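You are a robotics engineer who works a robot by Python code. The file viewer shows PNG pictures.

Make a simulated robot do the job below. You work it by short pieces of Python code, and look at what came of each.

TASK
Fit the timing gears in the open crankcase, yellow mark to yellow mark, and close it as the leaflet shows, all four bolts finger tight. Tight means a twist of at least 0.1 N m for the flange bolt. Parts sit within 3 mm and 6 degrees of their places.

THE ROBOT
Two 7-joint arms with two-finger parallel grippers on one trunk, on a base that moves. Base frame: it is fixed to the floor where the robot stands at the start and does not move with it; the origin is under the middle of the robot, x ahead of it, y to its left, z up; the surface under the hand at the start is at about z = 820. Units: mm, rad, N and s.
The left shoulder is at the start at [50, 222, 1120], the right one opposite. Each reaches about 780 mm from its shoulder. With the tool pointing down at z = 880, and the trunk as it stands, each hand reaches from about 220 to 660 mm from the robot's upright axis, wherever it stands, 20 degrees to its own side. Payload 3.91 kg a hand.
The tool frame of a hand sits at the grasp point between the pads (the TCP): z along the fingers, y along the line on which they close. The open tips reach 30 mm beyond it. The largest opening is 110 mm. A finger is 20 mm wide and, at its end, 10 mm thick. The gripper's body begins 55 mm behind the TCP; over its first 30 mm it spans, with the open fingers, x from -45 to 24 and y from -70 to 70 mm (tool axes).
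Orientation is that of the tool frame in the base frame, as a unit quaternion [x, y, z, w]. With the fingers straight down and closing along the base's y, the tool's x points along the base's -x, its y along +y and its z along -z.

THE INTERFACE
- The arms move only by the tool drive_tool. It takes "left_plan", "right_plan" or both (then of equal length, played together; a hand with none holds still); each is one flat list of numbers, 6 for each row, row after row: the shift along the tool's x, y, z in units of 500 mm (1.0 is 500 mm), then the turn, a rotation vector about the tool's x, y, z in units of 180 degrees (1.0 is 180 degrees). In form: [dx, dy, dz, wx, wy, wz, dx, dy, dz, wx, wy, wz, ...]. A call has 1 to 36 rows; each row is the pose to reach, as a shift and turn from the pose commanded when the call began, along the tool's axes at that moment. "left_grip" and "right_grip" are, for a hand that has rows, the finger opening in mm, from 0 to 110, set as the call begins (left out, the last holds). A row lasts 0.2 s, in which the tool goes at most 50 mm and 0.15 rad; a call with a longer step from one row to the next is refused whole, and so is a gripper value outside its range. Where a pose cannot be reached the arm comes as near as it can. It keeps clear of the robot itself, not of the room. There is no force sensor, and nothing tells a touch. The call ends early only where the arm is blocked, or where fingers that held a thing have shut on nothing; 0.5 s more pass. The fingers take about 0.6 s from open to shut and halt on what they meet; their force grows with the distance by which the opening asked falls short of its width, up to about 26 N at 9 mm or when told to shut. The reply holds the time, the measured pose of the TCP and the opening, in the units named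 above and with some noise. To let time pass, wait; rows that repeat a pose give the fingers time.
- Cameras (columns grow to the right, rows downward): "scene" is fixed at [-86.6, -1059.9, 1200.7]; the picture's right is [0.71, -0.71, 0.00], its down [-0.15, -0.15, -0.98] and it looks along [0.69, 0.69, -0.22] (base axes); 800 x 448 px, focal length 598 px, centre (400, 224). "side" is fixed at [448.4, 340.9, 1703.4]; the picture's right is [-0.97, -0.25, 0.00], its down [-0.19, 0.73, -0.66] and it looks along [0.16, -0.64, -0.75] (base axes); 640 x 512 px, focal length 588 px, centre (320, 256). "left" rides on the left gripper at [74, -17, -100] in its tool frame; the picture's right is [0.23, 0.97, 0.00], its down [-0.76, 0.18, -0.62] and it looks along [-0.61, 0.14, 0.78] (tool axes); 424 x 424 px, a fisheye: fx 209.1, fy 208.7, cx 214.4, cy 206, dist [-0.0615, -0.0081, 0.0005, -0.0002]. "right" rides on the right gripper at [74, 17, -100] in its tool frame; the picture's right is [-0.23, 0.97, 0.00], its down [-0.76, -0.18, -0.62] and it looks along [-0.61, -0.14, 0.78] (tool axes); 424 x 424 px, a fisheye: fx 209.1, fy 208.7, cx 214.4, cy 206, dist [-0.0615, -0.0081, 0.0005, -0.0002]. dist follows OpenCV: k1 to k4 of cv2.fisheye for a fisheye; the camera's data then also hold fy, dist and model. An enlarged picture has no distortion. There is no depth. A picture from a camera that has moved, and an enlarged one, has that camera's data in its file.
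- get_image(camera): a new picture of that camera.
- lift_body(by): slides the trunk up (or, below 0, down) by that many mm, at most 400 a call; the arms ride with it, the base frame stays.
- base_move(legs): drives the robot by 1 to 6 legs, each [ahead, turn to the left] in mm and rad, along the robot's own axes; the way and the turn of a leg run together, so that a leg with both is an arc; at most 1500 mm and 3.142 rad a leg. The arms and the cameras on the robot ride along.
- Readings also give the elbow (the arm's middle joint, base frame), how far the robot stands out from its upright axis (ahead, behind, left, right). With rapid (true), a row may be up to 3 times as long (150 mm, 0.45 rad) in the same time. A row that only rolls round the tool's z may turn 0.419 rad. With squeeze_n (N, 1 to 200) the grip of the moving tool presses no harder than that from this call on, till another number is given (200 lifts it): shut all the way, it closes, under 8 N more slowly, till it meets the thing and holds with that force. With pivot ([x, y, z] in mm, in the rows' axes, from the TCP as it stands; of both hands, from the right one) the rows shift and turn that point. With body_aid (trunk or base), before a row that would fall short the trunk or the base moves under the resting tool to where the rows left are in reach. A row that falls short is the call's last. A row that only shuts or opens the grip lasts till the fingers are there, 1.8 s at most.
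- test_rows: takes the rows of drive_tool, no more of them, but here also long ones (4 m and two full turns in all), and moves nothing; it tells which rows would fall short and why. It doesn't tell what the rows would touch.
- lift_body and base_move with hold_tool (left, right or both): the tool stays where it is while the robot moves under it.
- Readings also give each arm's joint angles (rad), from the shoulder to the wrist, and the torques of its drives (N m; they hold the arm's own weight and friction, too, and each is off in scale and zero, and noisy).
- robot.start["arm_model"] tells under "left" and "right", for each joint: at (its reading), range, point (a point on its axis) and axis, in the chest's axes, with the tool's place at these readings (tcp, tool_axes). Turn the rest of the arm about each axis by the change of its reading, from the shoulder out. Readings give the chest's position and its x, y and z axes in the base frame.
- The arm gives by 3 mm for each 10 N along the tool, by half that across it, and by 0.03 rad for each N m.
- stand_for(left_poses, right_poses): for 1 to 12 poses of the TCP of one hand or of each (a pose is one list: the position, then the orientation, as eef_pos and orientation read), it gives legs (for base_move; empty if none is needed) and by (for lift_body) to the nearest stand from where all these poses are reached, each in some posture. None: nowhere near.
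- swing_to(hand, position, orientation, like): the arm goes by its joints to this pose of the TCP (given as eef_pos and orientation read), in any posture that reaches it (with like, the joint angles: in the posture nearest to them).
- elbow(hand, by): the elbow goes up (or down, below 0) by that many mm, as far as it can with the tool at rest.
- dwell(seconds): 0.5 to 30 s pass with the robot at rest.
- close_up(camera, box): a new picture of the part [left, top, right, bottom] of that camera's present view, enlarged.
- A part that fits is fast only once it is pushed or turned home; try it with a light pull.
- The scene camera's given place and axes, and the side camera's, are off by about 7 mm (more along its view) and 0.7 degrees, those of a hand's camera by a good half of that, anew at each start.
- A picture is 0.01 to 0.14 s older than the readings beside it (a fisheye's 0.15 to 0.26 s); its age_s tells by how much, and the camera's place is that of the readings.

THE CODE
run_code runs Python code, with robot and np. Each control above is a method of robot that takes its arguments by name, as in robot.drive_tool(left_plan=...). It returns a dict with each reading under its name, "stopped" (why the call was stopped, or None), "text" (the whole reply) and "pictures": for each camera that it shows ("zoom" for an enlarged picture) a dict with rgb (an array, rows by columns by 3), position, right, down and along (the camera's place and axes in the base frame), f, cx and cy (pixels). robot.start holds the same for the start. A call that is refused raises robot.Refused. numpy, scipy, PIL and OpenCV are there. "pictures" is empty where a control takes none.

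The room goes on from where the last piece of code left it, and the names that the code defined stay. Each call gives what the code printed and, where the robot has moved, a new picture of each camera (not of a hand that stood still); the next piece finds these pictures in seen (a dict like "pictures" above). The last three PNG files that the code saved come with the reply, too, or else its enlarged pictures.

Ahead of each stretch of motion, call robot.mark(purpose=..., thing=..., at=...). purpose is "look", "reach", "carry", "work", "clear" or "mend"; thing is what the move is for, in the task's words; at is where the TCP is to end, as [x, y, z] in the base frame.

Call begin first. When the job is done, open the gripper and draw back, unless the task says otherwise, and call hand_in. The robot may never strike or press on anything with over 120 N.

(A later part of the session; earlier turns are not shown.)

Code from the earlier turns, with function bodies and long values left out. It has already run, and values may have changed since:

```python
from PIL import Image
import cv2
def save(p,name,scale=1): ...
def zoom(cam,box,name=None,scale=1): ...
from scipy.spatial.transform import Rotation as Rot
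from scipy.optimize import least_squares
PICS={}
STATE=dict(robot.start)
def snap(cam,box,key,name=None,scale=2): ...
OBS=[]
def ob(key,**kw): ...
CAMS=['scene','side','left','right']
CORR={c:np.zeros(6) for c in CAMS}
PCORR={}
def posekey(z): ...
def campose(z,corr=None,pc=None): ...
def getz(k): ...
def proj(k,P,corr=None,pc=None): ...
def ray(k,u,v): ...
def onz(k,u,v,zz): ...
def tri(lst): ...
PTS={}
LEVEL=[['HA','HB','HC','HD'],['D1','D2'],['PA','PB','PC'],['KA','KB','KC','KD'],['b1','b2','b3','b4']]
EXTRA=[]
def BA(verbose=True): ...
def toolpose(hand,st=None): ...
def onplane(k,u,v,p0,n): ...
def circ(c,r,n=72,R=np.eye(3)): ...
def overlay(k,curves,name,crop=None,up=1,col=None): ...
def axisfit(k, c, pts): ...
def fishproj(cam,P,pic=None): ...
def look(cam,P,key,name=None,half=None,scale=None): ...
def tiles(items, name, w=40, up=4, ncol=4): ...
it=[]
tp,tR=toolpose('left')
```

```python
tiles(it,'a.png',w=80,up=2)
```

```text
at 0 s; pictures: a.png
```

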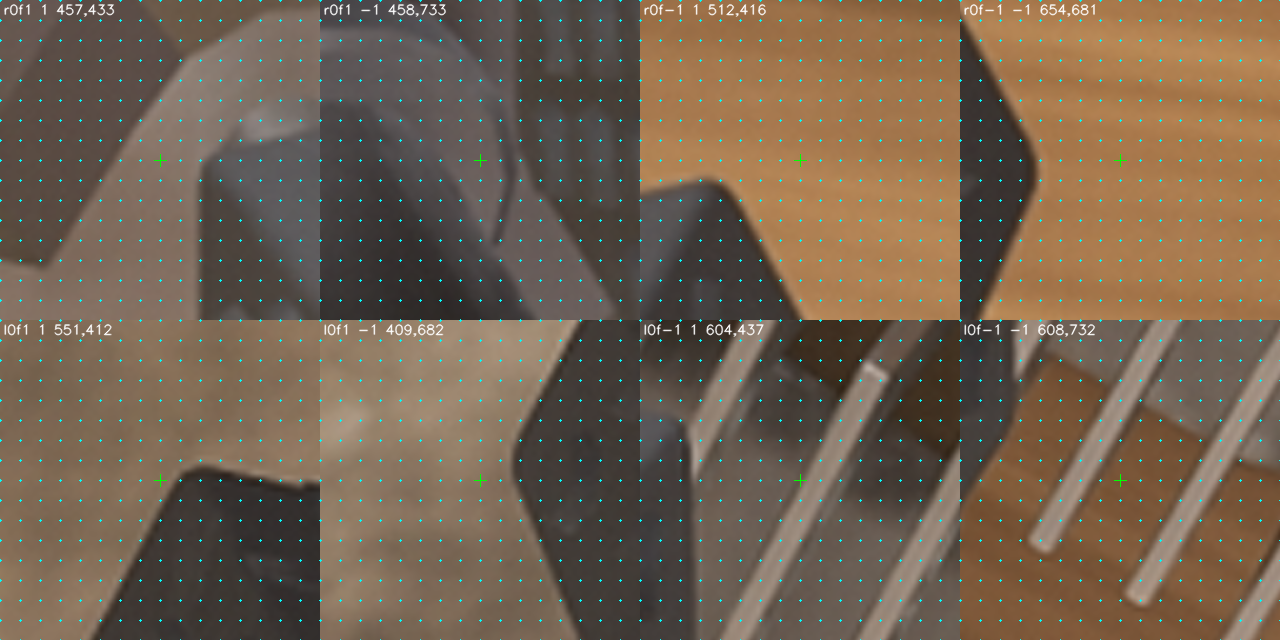

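```python
FOBS=[]  # key,hand,sx,sy,u,v,tp,tR,width,sigma
def fob(key,hand,sx,sy,u,v,s=2.0,st=None):
    st=STATE if st is None else st
    tp,tR=toolpose(hand,st); FOBS.append((key,hand,sx,sy,u,v,tp,tR,st[hand+'_gripper_width'],s))
for a in [('r0f1','right',1,1,477,435),('r0f1','right',-1,1,477,735),('r0f-1','right',1,-1,471,424),('r0f-1','right',-1,-1,615,688),
 ('l0f1','left',1,1,565,404),('l0f1','left',-1,1,423,675),('l0f-1','left',1,-1,549,410),('l0f-1','left',-1,-1,556,705),
 ('c_lhand','left',-1,1,702,523),('c_lhand','left',1,1,563,521,4),('c_lhand','left',1,-1,893,498),
 ('c_hand2','right',1,1,441,729),('c_hand2','right',-1,1,603,716),('c_hand2','right',1,-1,1018,826)]: fob(*a)
MOUNT={}
for h in('left','right'):
    z=robot.start['pictures'][h]; tp,tR=toolpose(h); R=np.array([z['right'],z['down'],z['along']]).T
    print(h,np.round((z['position']-tp)@tR,2).tolist(),np.round(tR.T@R,4).T.tolist())
FP=np.array([10,0.5,30.])
def BA(verbose=True):
    names=sorted({o[1] for o in OBS})
    names=[n for n in names if len({posekey(PICS[o[0]]) for o in OBS if o[1]==n})>=2]
    obs=[o for o in OBS if o[1] in names]
    keys=sorted({o[0] for o in obs})
    pk=sorted({posekey(PICS[k]) for k in keys if PICS[k]['cam'] in('left','right')})
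    P0=np.array([tri([(o[0],o[2],o[3]) for o in obs if o[1]==n]) for n in names])
    x0=np.concatenate([np.concatenate([CORR[c] for c in CAMS]),np.zeros(6*len(pk)),P0.ravel(),FP])
    grp={k:([names.index(o[1]) for o in obs if o[0]==k],np.array([o[2:4] for o in obs if o[0]==k]),np.array([o[4] for o in obs if o[0]==k])) for k in keys}
    def unpack(x):
        return {c:x[6*i:6*i+6] for i,c in enumerate(CAMS)},{k:x[24+6*i:30+6*i] for i,k in enumerate(pk)},x[24+6*len(pk):-3].reshape(-1,3)
    def fres(corr,fp):
        return np.array([(proj(k,tp+tR@[sx*fp[0],sy*(w/2+fp[1]),fp[2]],corr,{})-(u,v))/s for k,h,sx,sy,u,v,tp,tR,w,s in FOBS])
    def f(x):
        corr,pc,P=unpack(x); r=[]
        for k in keys:
            i,uv,s=grp[k]; r.append(((proj(k,P[i],corr,pc)-uv)/s[:,None]).ravel())
        for c in CAMS:
            s=1 if c in('scene','side') else .55
            r.append(corr[c]/(np.array([4,4,8,.007,.007,.007])*s))
        for k in pk: r.append(pc[k]/np.array([.3,.3,.3,.001,.001,.001]))
        for L in LEVEL:
            zs=np.array([P[names.index(n),2] for n in L if n in names]); r.append((zs-zs.mean())/.1)
        d=dict(zip(names,P))
        for e in EXTRA: r.append(np.atleast_1d(e(d,corr,pc)))
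        r.append(fres(corr,x[-3:]).ravel()); r.append((x[-3:]-[10,.5,30])/[.5,1,.5])
        return np.concatenate(r)
    sc=np.concatenate([np.tile([1,1,1,.002,.002,.002],4+len(pk)),np.ones(P0.size+3)])
    s=least_squares(f,x0,x_scale=sc,loss='soft_l1',f_scale=2,max_nfev=25)
    corr,pc,P=unpack(s.x); CORR.update(corr); PCORR.clear(); PCORR.update(pc); PTS.update(dict(zip(names,P))); FP[:]=s.x[-3:]
    cov=np.linalg.pinv(s.jac.T@s.jac); sd=np.sqrt(np.diag(cov)); cs,_,Ps=unpack(sd)
    for c in CAMS: print(c,corr[c][:3],np.degrees(corr[c][3:]),'+-',cs[c][:3],np.degrees(cs[c][3:]))
    print('FP',FP,sd[-3:],'fres max',np.abs(fres(corr,FP)).max())
    if verbose:
        for n,p,q in zip(names,P,Ps):
            if verbose is True or n in verbose: print(n,p,q)
    for o in obs:
        e=proj(o[0],PTS[o[1]])-o[2:4]
        if np.linalg.norm(e)>2.5*o[4]: print('res',o[:2],e)
    print('cost',s.cost,len(obs))
BA(['HA','crank','cg','red','gg','camtop','b1','boss','gov','bore'])
P=PTS; d=lambda a,b:np.linalg.norm((P[a]-P[b])[:2])
print(d('crank','bore'),d('crank','gov'),d('boss','cap'),d('b1','b4'),d('HA','HB'),d('HB','HC'),d('PA','PB'),d('PB','PC'))
def axisfit(k,c,pts,z0=None):
    if z0 is None:
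        m=np.mean(pts[:2],0); p,dd=ray(k,*m); t=((c[:2]-p[:2])@dd[:2])/(dd[:2]@dd[:2]); z0=p[2]+t*dd[2]
    def f(x): return [np.linalg.norm(onz(k,u,v,z0+x[0])[:2]-c[:2])-x[1] for u,v in pts]
    s=least_squares(f,[0,10.],method='lm'); return np.array([z0+s.x[0],s.x[1],np.abs(s.fun).max()])
print('shoulder top',axisfit('s_case',PTS['crank'],[(668,533),(808,540),(735,586),(690,572),(785,574)]))
print('crank top outer',axisfit('s_case',PTS['crank'],[(759,178),(861,180),(810,216)]))
print('cg hub',axisfit('c_gear',PTS['cg'],[(663,590),(895,590),(779,635)]),axisfit('c_gear',PTS['cg'],[(701,584),(858,584),(779,615),(779,554)]),axisfit('c_gear',PTS['cg'],[(663,650),(893,650),(779,696)]))
print('cg teeth',axisfit('c_gear',PTS['cg'],[(604,665),(950,670),(752,733)]),axisfit('c_gear',PTS['cg'],[(604,730),(949,735),(752,795)]),axisfit('c_gear',PTS['cg'],[(643,657),(914,657),(779,707)]))
print('red',axisfit('c_gear',PTS['red'],[(195,570),(294,570),(244,588)]),axisfit('c_gear',PTS['red'],[(172,735),(315,735),(244,762)]),axisfit('c_gear',PTS['red'],[(172,750),(315,750),(244,778)]))
print('boss',axisfit('c_cover',PTS['boss'],[(466,365),(782,365),(623,440)]),axisfit('c_cover',PTS['boss'],[(552,357),(694,357),(623,390),(623,326)]))
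print('cam',axisfit('s_cam',PTS['camtop'],[(580,280),(700,280),(640,334)]),axisfit('s_cam',PTS['camtop'],[(542,433),(739,433),(640,520)]),axisfit('s_cam',PTS['camtop'],[(341,450),(940,450),(640,735),(640,168)]))
print('gg',axisfit('c_gear',PTS['gg'],[(238,202),(524,202),(381,252)]),axisfit('c_gear',PTS['gg'],[(208,272),(554,272),(365,333)]),axisfit('s_gear',PTS['gg'],[(217,757),(253,757),(235,770)]))
```

```text
left [74.9, -16.3, -101.47] [[0.2282, 0.9736, -0.0026], [-0.7614, 0.1768, -0.6237], [-0.6067, 0.1444, 0.7816]]
right [74.4, 16.7, -99.85] [[-0.2269, 0.9739, 0.0001], [-0.7607, -0.1771, -0.6245], [-0.6082, -0.1418, 0.7811]]
scene [ 1.64  5.43 -0.8 ] [0.52 0.41 0.25] +- [0.61 0.79 1.84] [0.06 0.06 0.05]
side [-0.07  3.61  2.79] [-0.12  0.51 -0.08] +- [1.25 1.07 1.71] [0.06 0.08 0.07]
left [1.24 0.76 2.72] [-0.18  0.33  0.07] +- [0.26 0.4  0.56] [0.1  0.08 0.05]
right [ 1.11  1.44 -0.53] [0.08 0.4  0.1 ] +- [0.36 0.41 0.55] [0.1  0.12 0.06]
FP [ 9.81  0.93 29.93] [0.06 0.15 0.49] fres max 1.4189019532105362
HA [ 483.65 -413.06  944.24] [0.5  0.6  0.67]
b1 [ 748.82 -200.83  877.8 ] [1.04 0.7  1.  ]
bore [ 487.59 -283.41  883.02] [0.63 1.5  2.07]
boss [ 319.85 -552.12  867.77] [0.48 0.68 0.76]
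camtop [542.84 -22.74 936.85] [0.68 0.57 0.91]
cg [ 581.91 -539.97  840.34] [0.71 0.86 0.88]
crank [ 436.81 -315.91 1024.08] [0.38 0.44 0.63]
gg [ 672.03 -393.23  830.53] [0.88 0.83 0.99]
gov [ 448.2  -358.82  949.  ] [0.45 0.52 0.7 ]
red [ 533.13 -493.29  845.1 ] [0.63 0.76 0.84]
res ('l0case', 'D1') [-2.23  4.84]
cost 55.59598894802959 113
60.29388391848582 44.39694408608815 60.84962582852436 119.90850300701074 125.43709287571282 171.8067354891443 142.31154113317825 182.05398667883594
shoulder top [918.35  14.12   0.5 ]
crank top outer [1022.08    9.48    0.24]
cg hub [839.64  14.58   0.03] [840.24   9.81   0.13] [831.53  14.49   0.02]
cg teeth [829.57  21.74   0.14] [821.43  21.81   0.13] [831.22  17.12   0.06]
red [843.41   6.23   0.16] [821.46   9.06   0.11] [819.31   9.04   0.13]
boss [866.7   22.36   0.11] [867.71   9.9    0.22]
cam [934.26   7.03   0.  ] [894.95  11.97   0.04] [890.14  36.52   0.09]
gg [830.64  21.3    0.06] [819.78  25.82   0.13] [830.38   3.33   0.03]
at 0 s; pictures: none, as the robot has not moved
```

```python
z=snap('left',[60,0,320,200],'l0base','a.png',2.5)
z=snap('right',[200,0,400,150],'r0base','b.png',2.5)
z=snap('side',[300,280,640,512],'s_base','c.png',2)
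A=np.radians(-23.7); U=np.array([np.cos(A),np.sin(A),0]); V=np.array([-np.sin(A),np.cos(A),0])
def uv(P): P=np.asarray(P); return np.array([P@U,P@V,P[2]])
def W(u,v,z): return U*u+V*v+np.array([0,0,z])
for n in PTS: print(n,uv(PTS[n]))
```

```text
D1 [624.59 -69.88 955.19]
D2 [ 467.4  -125.8   955.21]
G1 [ 815.52 -271.43  832.59]
G2 [ 815.37 -397.2   833.2 ]
G3 [ 986.71 -397.48  821.58]
G4 [ 985.74 -272.63  821.69]
GDa [ 872.66 -255.25  828.71]
GDb [ 928.46 -412.17  826.53]
HA [ 608.89 -183.82  944.24]
HB [ 483.46 -184.05  944.27]
HC [483.37 -12.24 944.22]
HD [608.87 -12.25 944.23]
KA [ 596.93 -446.84  847.32]
KB [ 471.28 -446.86  847.33]
KC [ 471.75 -275.73  847.3 ]
KD [ 596.85 -275.49  847.28]
KD1 [ 612.62 -333.06  833.77]
KD2 [ 455.32 -389.4   833.4 ]
PA [ 617.17 -189.23  832.68]
PB [ 474.86 -189.08  832.67]
PC [474.8   -7.03 832.68]
b1 [766.39 117.1  877.8 ]
b2 [766.35 157.1  877.79]
b3 [766.47 197.07 877.8 ]
b4 [766.2 237.  877.8]
bore [560.39 -63.52 883.02]
boss [ 514.8  -376.99  867.77]
cammark [542.85 204.48 892.54]
camtop [506.2  197.37 936.85]
cap [ 548.29 -326.18  856.04]
cg [ 749.87 -260.53  840.34]
cgm [ 762.86 -256.65  840.58]
crank [ 526.94 -113.69 1024.08]
gg [773.41 -89.94 830.53]
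gov [ 554.63 -148.4   949.  ]
red [ 686.44 -237.4   845.1 ]
at 0 s; pictures: a.png, b.png, c.png
```

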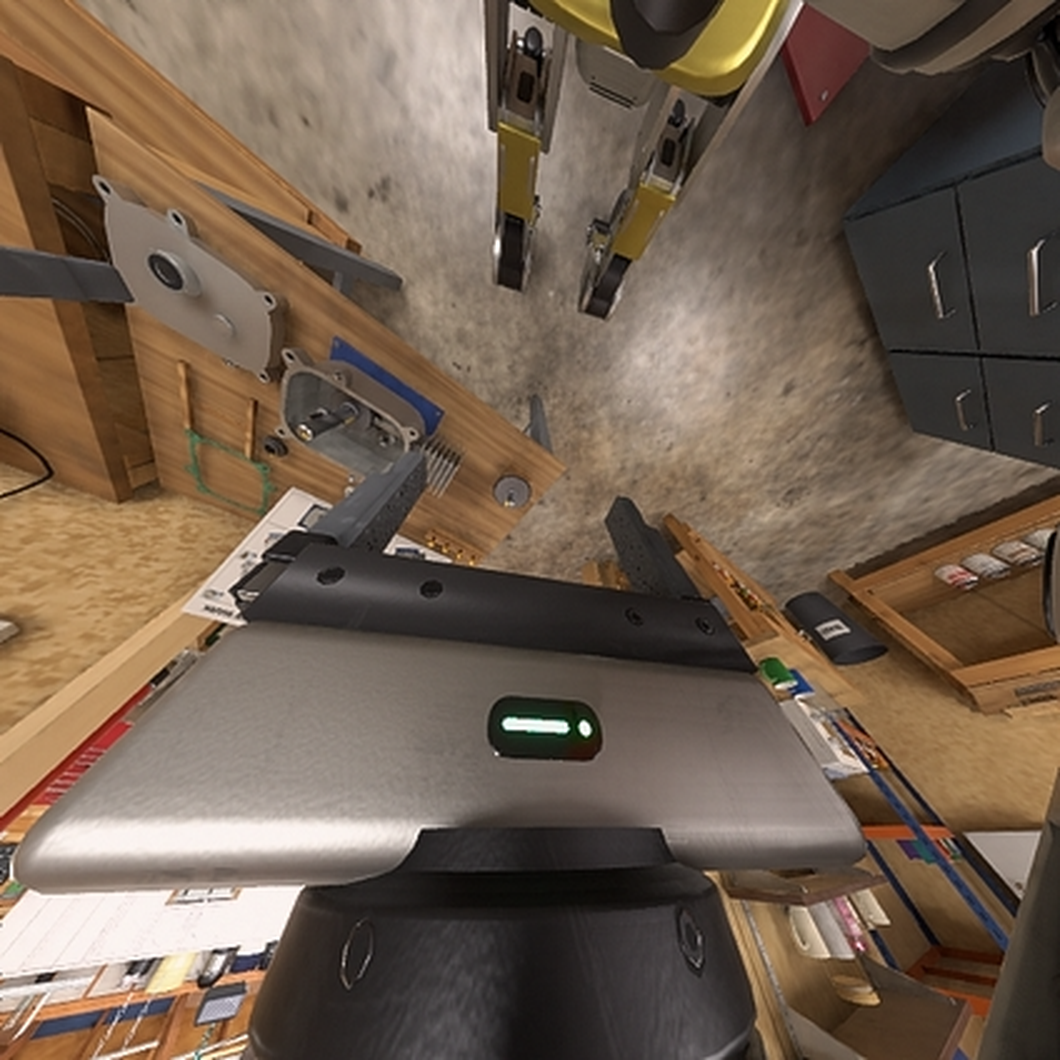

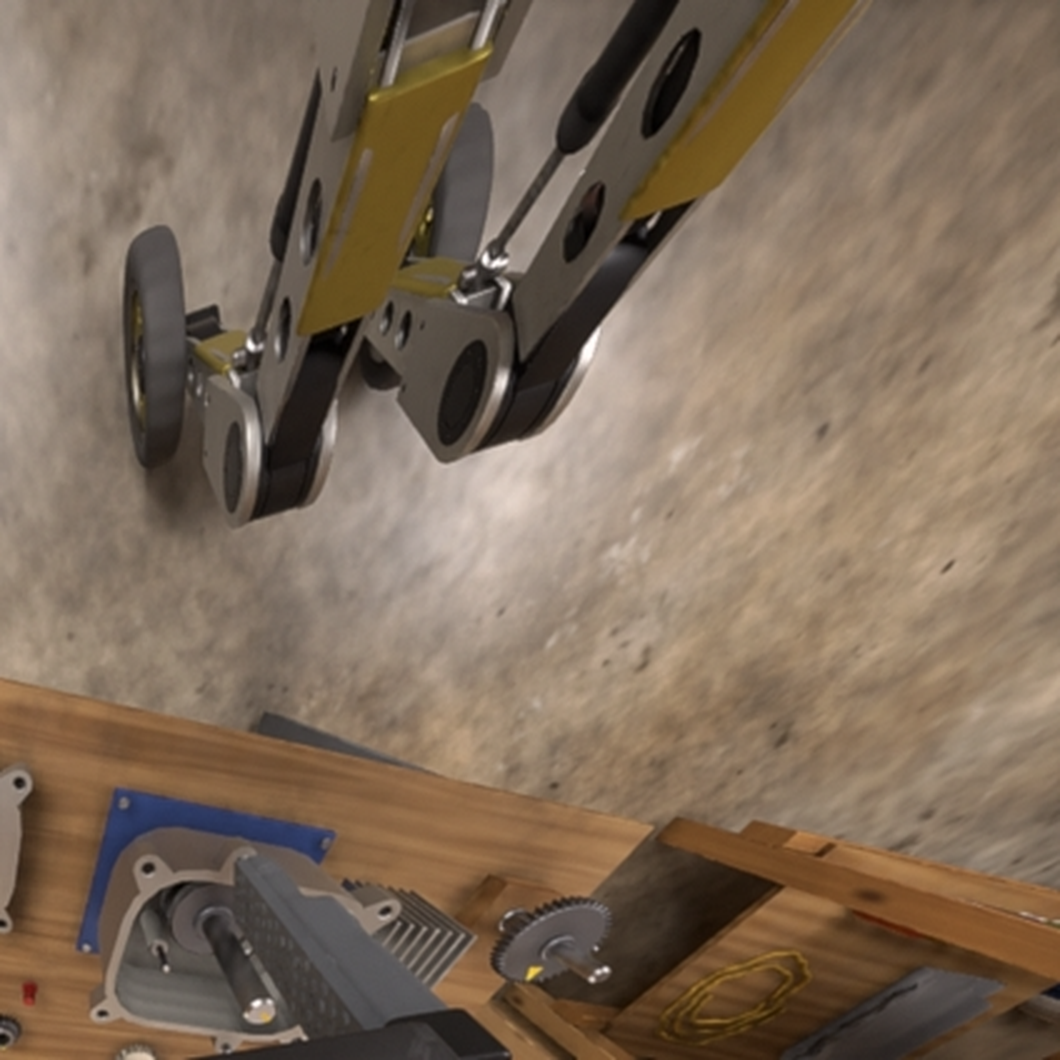

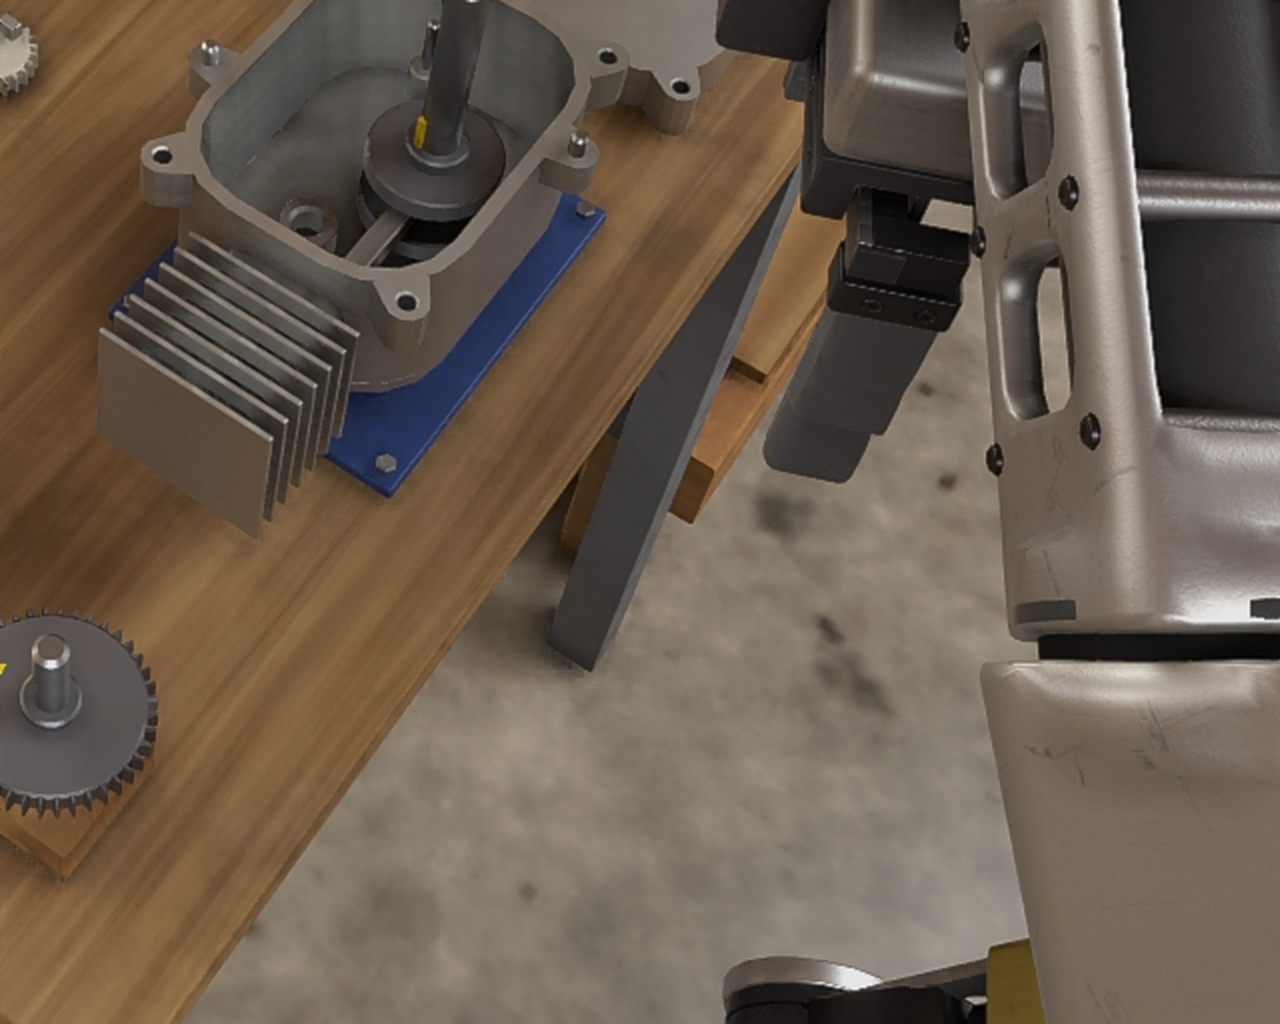

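```python
print('edge',uv(onz('s_base',180,1020,819)),uv(onz('s_base',795,165,819)),uv(onz('r0base',655,828,819)),uv(onz('r0cover',170,20,819)))
print('leg',uv(onz('s_base',592,672,0)),uv(onz('s_base',548,645,0)),uv(onz('l0base',533,395,0)),uv(onz('r0base',265,712,0)))
print('bench',uv(tri([('s_base',714,467),('r0cover',637,24)])),uv(onz('s_base',575,555,0)))
print('knee',tri([('l0base',513,288),('r0base',280,512)]),tri([('l0base',598,316),('r0base',500,445)]))
PICS['s0']=dict(robot.start['pictures']['side'],cam='side',scale=1);PICS['c0']=dict(robot.start['pictures']['scene'],cam='scene',scale=1)
for n,a,b in [('TL',(62,187),(467,147)),('TR',(248,71),(589,166)),('BR',(310,204),(504,331)),('BL',(163,333),(407,265))]:
    print('leaflet',n,uv(tri([('s0',*a),('c0',*b)])))
# neighbour bench top edge
for zz in (860,880,900,920):
    print(zz,uv(onz('c0',300,441,zz)),uv(onz('c0',710,355,zz)),uv(onz('s0',309,87,zz)),uv(onz('s0',510,178,zz)))
print('shelf',[uv(onz('s0',148,425,zz)) for zz in (150,200,250)], 'backleg',uv(onz('s0',168,486,0)))
AM=robot.start['arm_model']
def fk(h,q):
    m=AM[h]; R=np.eye(3); t=np.zeros(3); pts=[];ax=[]
    for i in range(7):
        p=np.array(m['point'][i]); a=np.array(m['axis'][i]); a=a/np.linalg.norm(a)
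        pts.append(R@p+t); ax.append(R@a)
        Ri=cv2.Rodrigues(a*(q[i]-m['at'][i]))[0]; t=t+R@(p-Ri@p); R=R@Ri
    return R@np.array(m['tcp'])+t,R@np.array(m['tool_axes']).T,np.array(pts),np.array(ax)
def Rz(a): return Rot.from_rotvec([0,0,a]).as_matrix()
def ori(yaw,tilt=0):
    # yaw (deg, table frame): 0 = tool x toward the robot; tilt>0: body leans to tool -x (camera over the tips)
    return Rz(A+np.radians(yaw))@np.diag([-1.,1,-1])@Rot.from_rotvec([0,np.radians(tilt),0]).as_matrix()
R=ori(0,30); print(uv(R[:,2]),uv(R@[74,17,-130]))
```

```text
edge [408.22 242.02 819.  ] [ 407.34 -289.59  819.  ] [412.06 283.52 819.  ] [ 411.8  -477.45  819.  ]
leg [ 428.37 -423.34    0.  ] [ 468.98 -422.07    0.  ] [444.72 228.27   0.  ] [431.8  230.49   0.  ]
bench [ 415.27 -503.81  231.02] [ 492.35 -509.12    0.  ]
knee [ 189.82 -108.94  445.15] [189.62 136.49 432.17]
leaflet TL [ 994.19  200.32 1085.94]
leaflet TR [ 993.19 -220.07 1085.55]
leaflet BR [ 843.72 -220.06  823.42]
leaflet BL [844.9  198.46 823.92]
860 [ 454.05 -469.45  860.  ] [1003.36 -472.88  860.  ] [1087.07 -523.22  860.  ] [ 531.92 -519.86  860.  ]
880 [ 447.7  -501.53  880.  ] [ 964.27 -504.76  880.  ] [1067.67 -498.99  880.  ] [ 525.75 -495.72  880.  ]
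900 [ 441.35 -533.62  900.  ] [ 925.19 -536.64  900.  ] [1048.26 -474.76  900.  ] [ 519.58 -471.57  900.  ]
920 [ 435.  -565.7  920. ] [ 886.1  -568.51  920.  ] [1028.85 -450.53  920.  ] [ 513.41 -447.42  920.  ]
shelf [array([1087.03,  206.62,  150.  ]), array([1060.75,  215.87,  200.  ]), array([1034.48,  225.12,  250.  ])] backleg [979.73 268.18   0.  ]
[-0.5   0.   -0.87] [  0.91  17.   149.58]
at 0 s; pictures: none, as the robot has not moved
```

```python
def topview(k,c,half,zz,name=None,res=5,grid=10):
    # orthographic view of plane z=zz; up = +u, left = +v
    n=int(2*half*res); g=(np.arange(n)+.5)/res-half
    vv,uu=np.meshgrid(c[1]-g,c[0]-g); P=uu[...,None]*U+vv[...,None]*V; P[...,2]=zz(uu,vv) if callable(zz) else zz
    z=getz(k); m=(proj(k,P)/z['scale']-.5).astype(np.float32)
    im=cv2.remap(z['rgb'],m[...,0],m[...,1],cv2.INTER_CUBIC)
    if grid:
        for u in np.arange(np.ceil((c[0]-half)/grid)*grid,c[0]+half,grid):
            y=int((c[0]+half-u)*res); cv2.putText(im,str(int(u)),(2,y+4),0,.4,(255,255,255),1,cv2.LINE_AA)
            for v in np.arange(np.ceil((c[1]-half)/grid)*grid,c[1]+half,grid):
                x=int((c[1]+half-v)*res); cv2.circle(im,(x,y),1,(0,255,255),-1); cv2.putText(im,str(int(v)),(x-16,12),0,.4,(255,255,255),1,cv2.LINE_AA)
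    if name: Image.fromarray(im).save(name)
    return im
topview('s_case',(546,-98),105,944.24,'a.png')
topview('s_gask',(900,-335),105,lambda u,v:832.9+(u-815.4)*(821.6-832.9)/171,'b.png')
z=snap('side',[125,232,185,290],'s_leaf5','c.png',2)
print('pelvis dirs',ray('l0base',720,95),ray('l0base',665,68))
for n,(u,v) in dict(m1=(777,172),m2=(782,185),m3=(812,163),m4=(817,177)).items(): print(n,uv(onz('s_case',u,v,PTS['crank'][2]))-uv(PTS['crank']))
print('key bottom',uv(onz('s_case',683,541,918.35))-uv(PTS['crank']),uv(onz('s_case',688,551,918.35))-uv(PTS['crank']))
for zz in (930,932,934): print('key top',zz,uv(onz('s_case',692,480,zz))-uv(PTS['crank']),uv(onz('s_case',698,490,zz))-uv(PTS['crank']))
```

```text
pelvis dirs (array([ 267.52,  -51.55, 1359.91]), array([-0.42,  0.27, -0.87])) (array([ 267.52,  -51.55, 1359.91]), array([-0.43,  0.16, -0.89]))
m1 [4.7  4.09 0.  ]
m2 [2.25 6.35 0.  ]
m3 [ 0.79 -1.89  0.  ]
m4 [-1.79  0.61  0.  ]
key bottom [   7.03    8.58 -105.73] [   4.87   10.15 -105.73]
key top 930 [ 10.05   3.05 -94.08] [  7.73   4.52 -94.08]
key top 932 [  9.36   4.62 -92.08] [  7.05   6.09 -92.08]
key top 934 [  8.68   6.19 -90.08] [  6.37   7.66 -90.08]
at 0 s; pictures: a.png, b.png, c.png
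```

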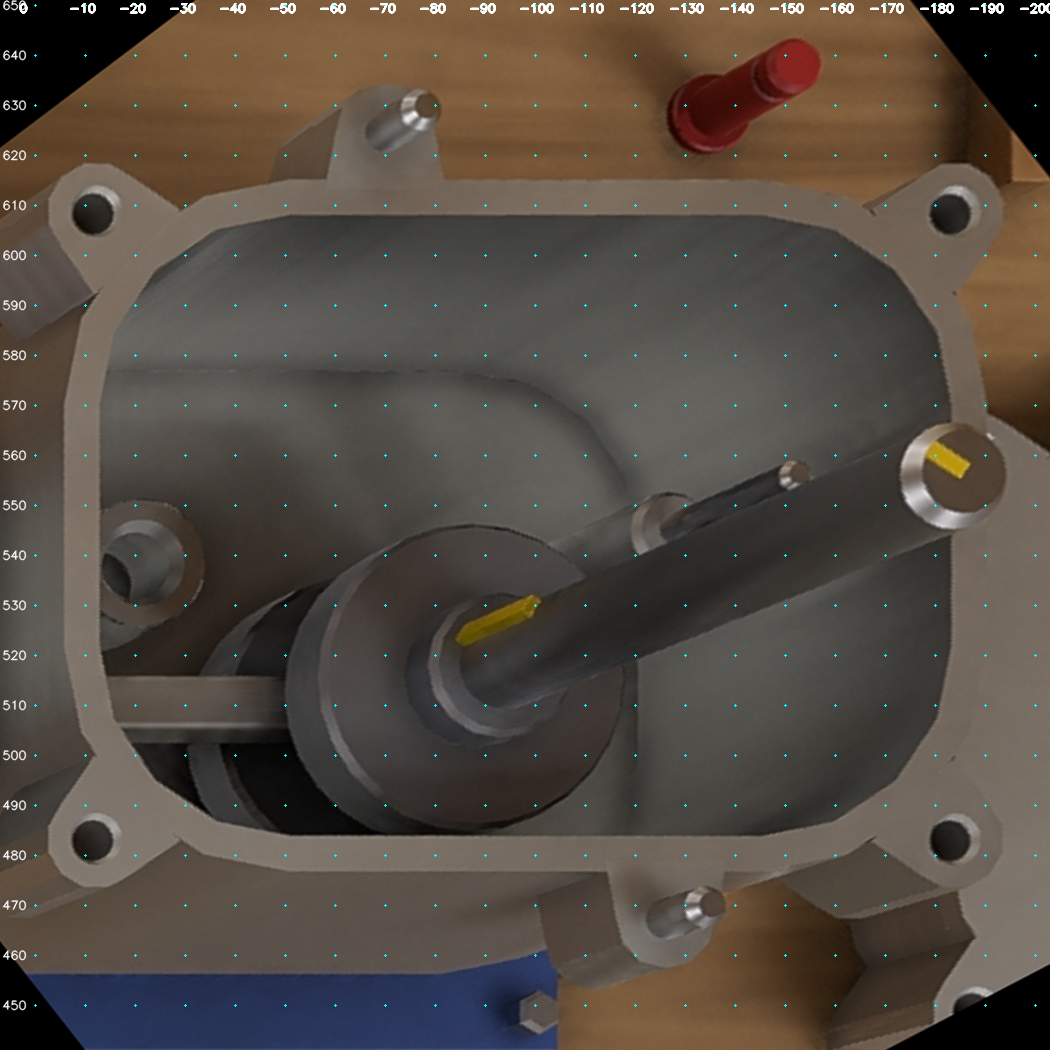

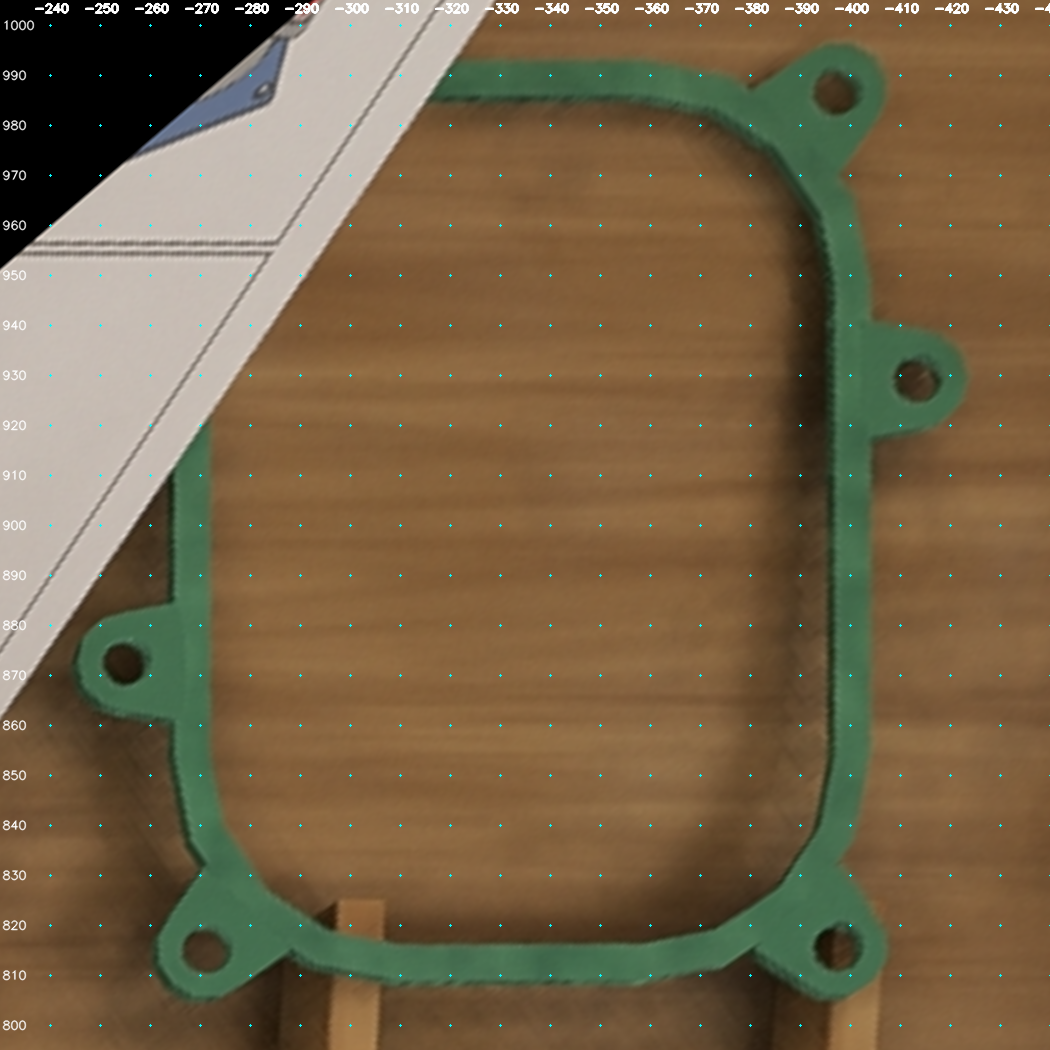

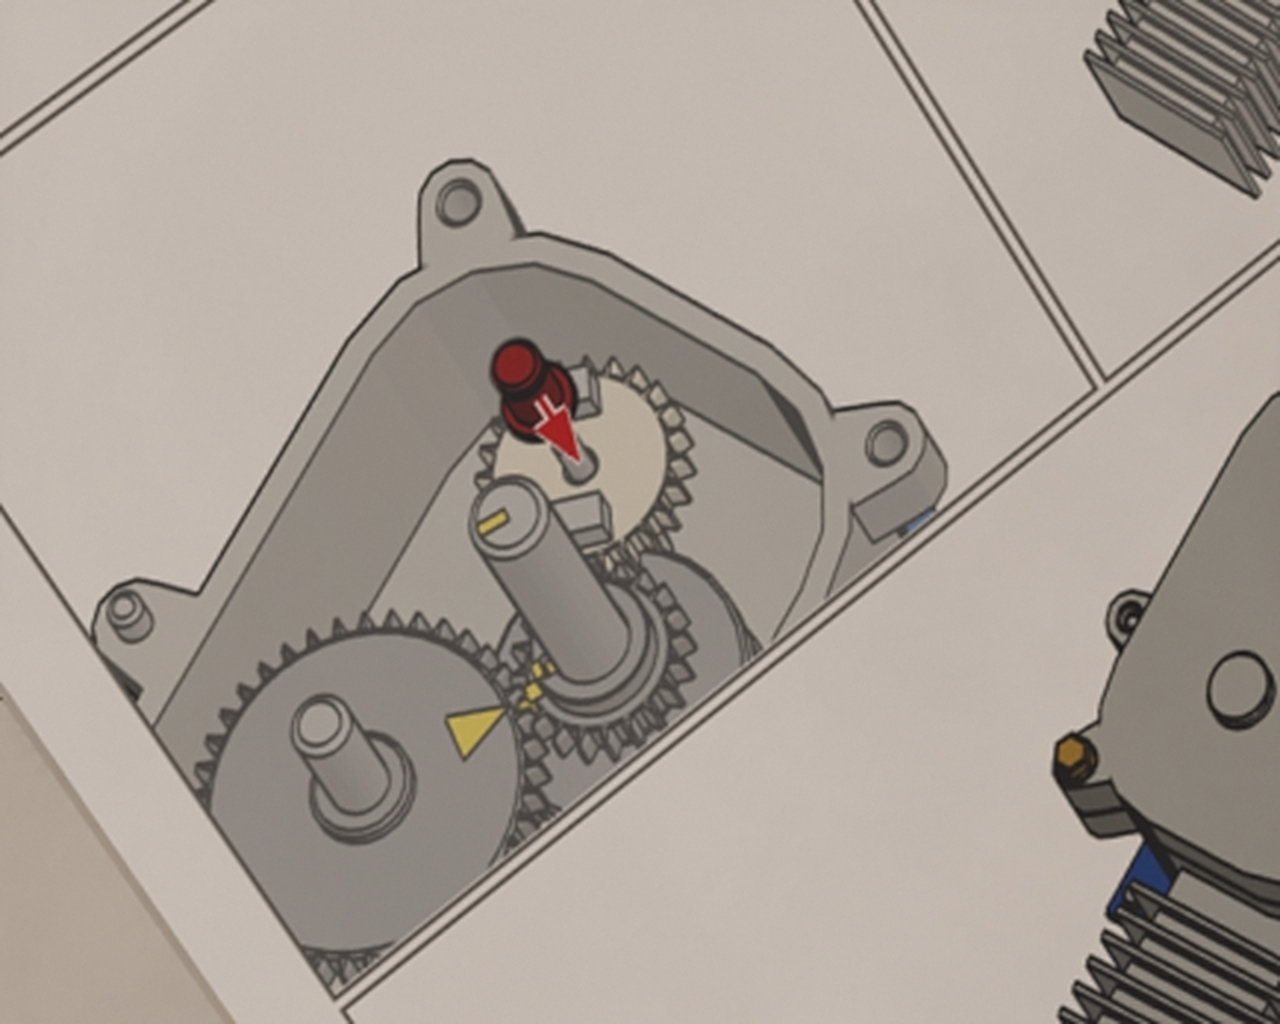

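```python
def ik(h,p,R,base,q0=None,n=1):
    # base: (x,y,heading,z); returns the posture with the best margin found
    Rb=Rz(base[2]); pl=Rb.T@(p-[base[0],base[1],base[3]]); Rl=Rb.T@R
    rg=np.array(AM[h]['range']); mid=rg.mean(1); hw=(rg[:,1]-rg[:,0])/2; best=None
    for s7 in (-2,0,2):
        q=np.array([.6,1.2,-.2,1.5,1.5,-1.2,s7])
        def f(q):
            a,b,_,_=fk(h,q)
            return np.r_[(a-pl),300*cv2.Rodrigues(b@Rl.T)[0].ravel(),.5*((q-mid)/hw)[:6]**3]
        s=least_squares(f,q,bounds=(rg[:,0],rg[:,1]),max_nfev=150)
        e=np.linalg.norm(s.fun[:6])
        if best is None or s.cost<best[2]: best=(s.x,e,s.cost)
        if e<.3: break
    return best[0],best[1]
def tcp(P,R,g): return np.asarray(P,float)-R@np.asarray(g,float)
b=W(212,-22,0); base=(b[0],b[1],A+np.radians(2),1120)
for n,h,P_,R_,g in [('cg pick','right',W(750,-260,834),ori(-110,30),(-6,0,28)),('cg over','right',W(527,-114,1060),ori(-70,30),(-6,0,28)),('cg in','right',W(527,-114,933),ori(-70,30),(-6,0,28)),
 ('cg pick','right',W(750,-260,834),ori(-130,30),(-6,0,28)),('cg over','right',W(527,-114,1060),ori(-90,30),(-6,0,28)),('cg in','right',W(527,-114,933),ori(-90,30),(-6,0,28)),
 ('gg pick','right',W(773,-90,822),ori(-100,30),(-6,0,28)),('gg in','right',W(555,-148,922),ori(-55,30),(-6,0,28)),
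 ('cam pick','left',W(506,197,912),ori(60),(0,0,30)),('cam over','left',W(560,-63,1060),ori(-75),(0,0,30)),('cam in','left',W(560,-63,950),ori(-75),(0,0,30)),
 ('gask','right',W(812,-335,830),ori(90),(0,0,30)),('gask','right',W(812,-335,830),ori(-90),(0,0,30)),('gask over','right',W(546,-187,1050),ori(0),(0,0,30)),('gask in','right',W(546,-187,945),ori(0),(0,0,30)),
 ('cover','right',W(515,-377,849),ori(0),(0,0,30)),('cover over','right',W(527,-114,1070),ori(0),(0,0,30)),
 ('bolt','left',W(766,117,870),ori(0),(0,0,30)),('boltA','left',W(609,-184,980),ori(0),(0,0,30)),('boltB','left',W(483,-184,980),ori(0),(0,0,30)),('boltC','left',W(483,-12,980),ori(0),(0,0,30))]:
    q,e=ik(h,tcp(P_,R_,g),R_,base); print(n,q,round(e,1))
```

```text
cg pick [ 0.92  0.89 -0.89  1.43  1.54 -1.29  2.3 ] 0.0
cg over [ 1.82  0.96 -1.37  2.12  2.23 -1.42  2.49] 0.0
cg in [ 1.15  0.95 -1.07  2.23  1.79 -1.42  2.48] 0.0
cg pick [ 0.76  0.89 -0.72  1.61  1.29 -1.25  2.75] 0.0
cg over [ 1.91  1.03 -1.42  2.24  2.13 -1.29  2.88] 0.0
cg in [ 1.09  1.02 -1.02  2.37  1.63 -1.33  2.88] 0.0
gg pick [ 1.23  0.53 -1.35  1.24  1.63 -1.12  2.38] 0.0
gg in [ 1.04  0.9  -0.95  2.02  1.83 -1.64  2.08] 0.0
cam pick [ 1.62  1.11 -1.57  2.39  1.62 -1.58  2.3 ] 0.0
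cam over [ 2.04  0.1  -1.54  1.61  2.04 -1.63  0.18] 0.0
cam in [ 1.83  0.11 -1.66  1.74  1.82 -1.47  0.27] 0.0
gask [ 1.3   0.58 -1.21  0.8   1.26 -1.56 -1.35] 0.0
gask [ 1.23  0.55 -1.01  0.8   1.1  -1.63  1.77] 0.0
gask over [ 1.63  0.82 -1.07  2.13  1.92 -2.    1.43] 0.0
gask in [ 1.59  0.93 -1.41  2.26  1.69 -1.7   1.37] 0.0
cover [ 0.24  1.7  -0.51  2.27  1.49 -1.29  0.69] 0.0
cover over [ 2.09  0.64 -1.51  2.07  2.12 -1.69  1.51] 0.0
bolt [ 1.48  0.34 -1.51  1.1   1.48 -1.56  0.72] 0.0
boltA [ 1.8  -0.35 -1.57  1.02  1.8  -1.62  1.34] 0.0
boltB [ 1.93 -0.31 -1.57  1.5   1.92 -1.49  1.76] 0.0
boltC [ 1.92  0.27 -1.57  2.11  1.91 -1.48  1.79] 0.0
at 0 s; pictures: none, as the robot has not moved
```

```python
LOG=[]
def upd(r,quiet=False):
    STATE.update({k:v for k,v in r.items() if k!='pictures'}); LOG.append({k:v for k,v in r.items() if k!='pictures'})
    if r.get('stopped'): print('STOPPED:',r['stopped'])
    return r
b=W(213,-44,0); hd=-0.40
robot.mark(purpose='reach',thing='timing gears',at=(b+Rz(hd)@[309,-411,1133]).tolist())
r=upd(robot.base_move(legs=[[50,-0.92],[172,0.52]])); print(r['text']); print(r['pictures'].keys())
x=r['robot x, y, heading']; print(uv([x[0],x[1],0]),np.degrees(x[2]-A))
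```

```text
t: 4.6
left_eef_pos: [479.1, -286.6, 1259.3]
left_orientation: [0.192, 0.981, 0.0, 0.0]
left_gripper_width: 110.1
left_joint angles: [2.29, 0.028, -1.363, 1.175, 2.208, -1.997, 1.367]
left_joint torques: [6.73, 3.71, 4.53, -2.26, -0.01, 0.18, 0.18]
left_elbow: [507.6, -32.7, 1318.7]
right_eef_pos: [312.3, -620.3, 1131.0]
right_orientation: [0.192, 0.981, 0.0, 0.0]
right_gripper_width: 110.0
right_joint angles: [0.194, 1.969, 0.216, 1.873, 2.086, -1.826, 0.374]
right_joint torques: [5.36, 10.89, 4.89, -1.9, 0.01, -0.02, -0.02]
right_elbow: [38.3, -599.6, 1240.7]
trunk travel left (down, up): [-362.0, 121.0]
robot x, y, heading: [179.2, -123.6, -0.387]
stands out: [384.0, 293.0, 293.0, 564.0]
chest position: [179.8, -125.4, 1119.7]
chest axes: [[0.9262, -0.377, 0.0001], [0.377, 0.9262, 0.0001], [-0.0001, -0.0001, 1.0]]
dict_keys([])
[213.77 -41.15   0.  ] 1.526533328437139
at 5 s; pictures: scene, right, left, side
```

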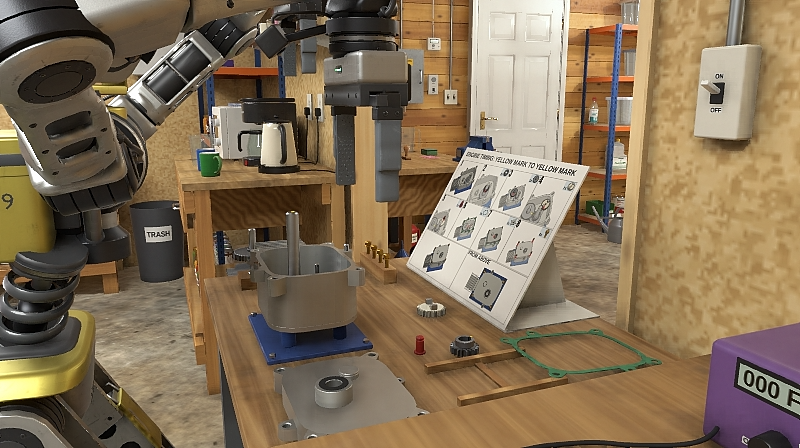

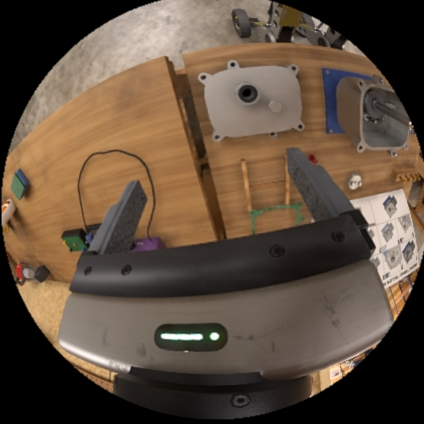

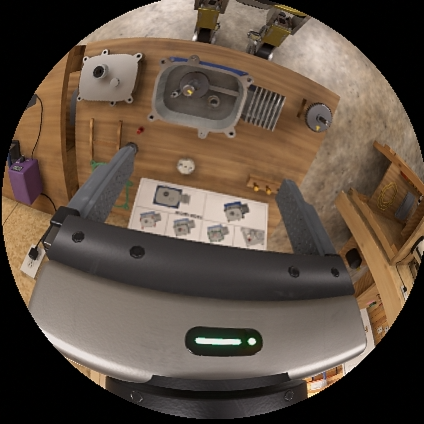

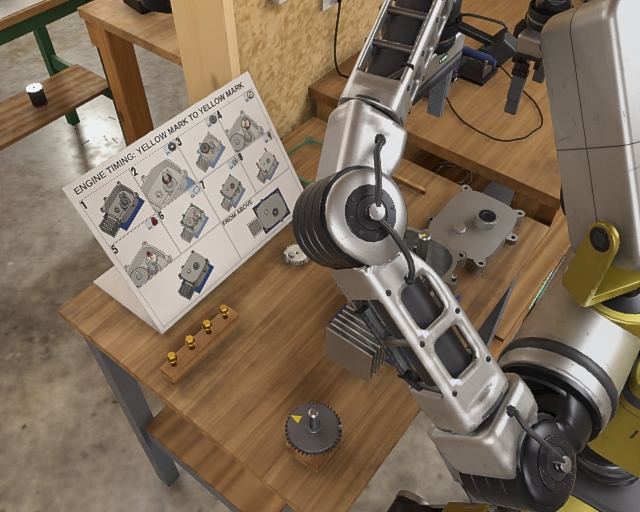

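```python
for h in('left','right'):
    z=seen[h]; tp,tR=toolpose(h); R=np.array([z['right'],z['down'],z['along']]).T
    print(h,np.round((z['position']-tp)@tR,2).tolist(),np.round(tR.T@R,4).T.tolist(), z['position'])
z=snap('left',[145,45,255,150],'l1case','a.png',2.5); print(z['position'])
z=snap('right',[195,50,310,160],'r1cover','b.png',2.5); print(z['position'])
z=snap('right',[300,60,420,200],'r1case','c.png',2.5)
```

```text
left [73.85, -16.45, -101.0] [[0.2276, 0.9738, 0.0001], [-0.7618, 0.1781, -0.623], [-0.6066, 0.1418, 0.7822]] [ 404.5 -274.  1360.3]
right [73.65, 15.15, -101.1] [[-0.2266, 0.974, -0.0016], [-0.761, -0.1781, -0.624], [-0.608, -0.1402, 0.7815]] [ 249.8 -578.5 1232.1]
[ 404.5 -274.  1360.3]
[ 249.8 -578.5 1232.1]
at 5 s; pictures: a.png, b.png, c.png
```

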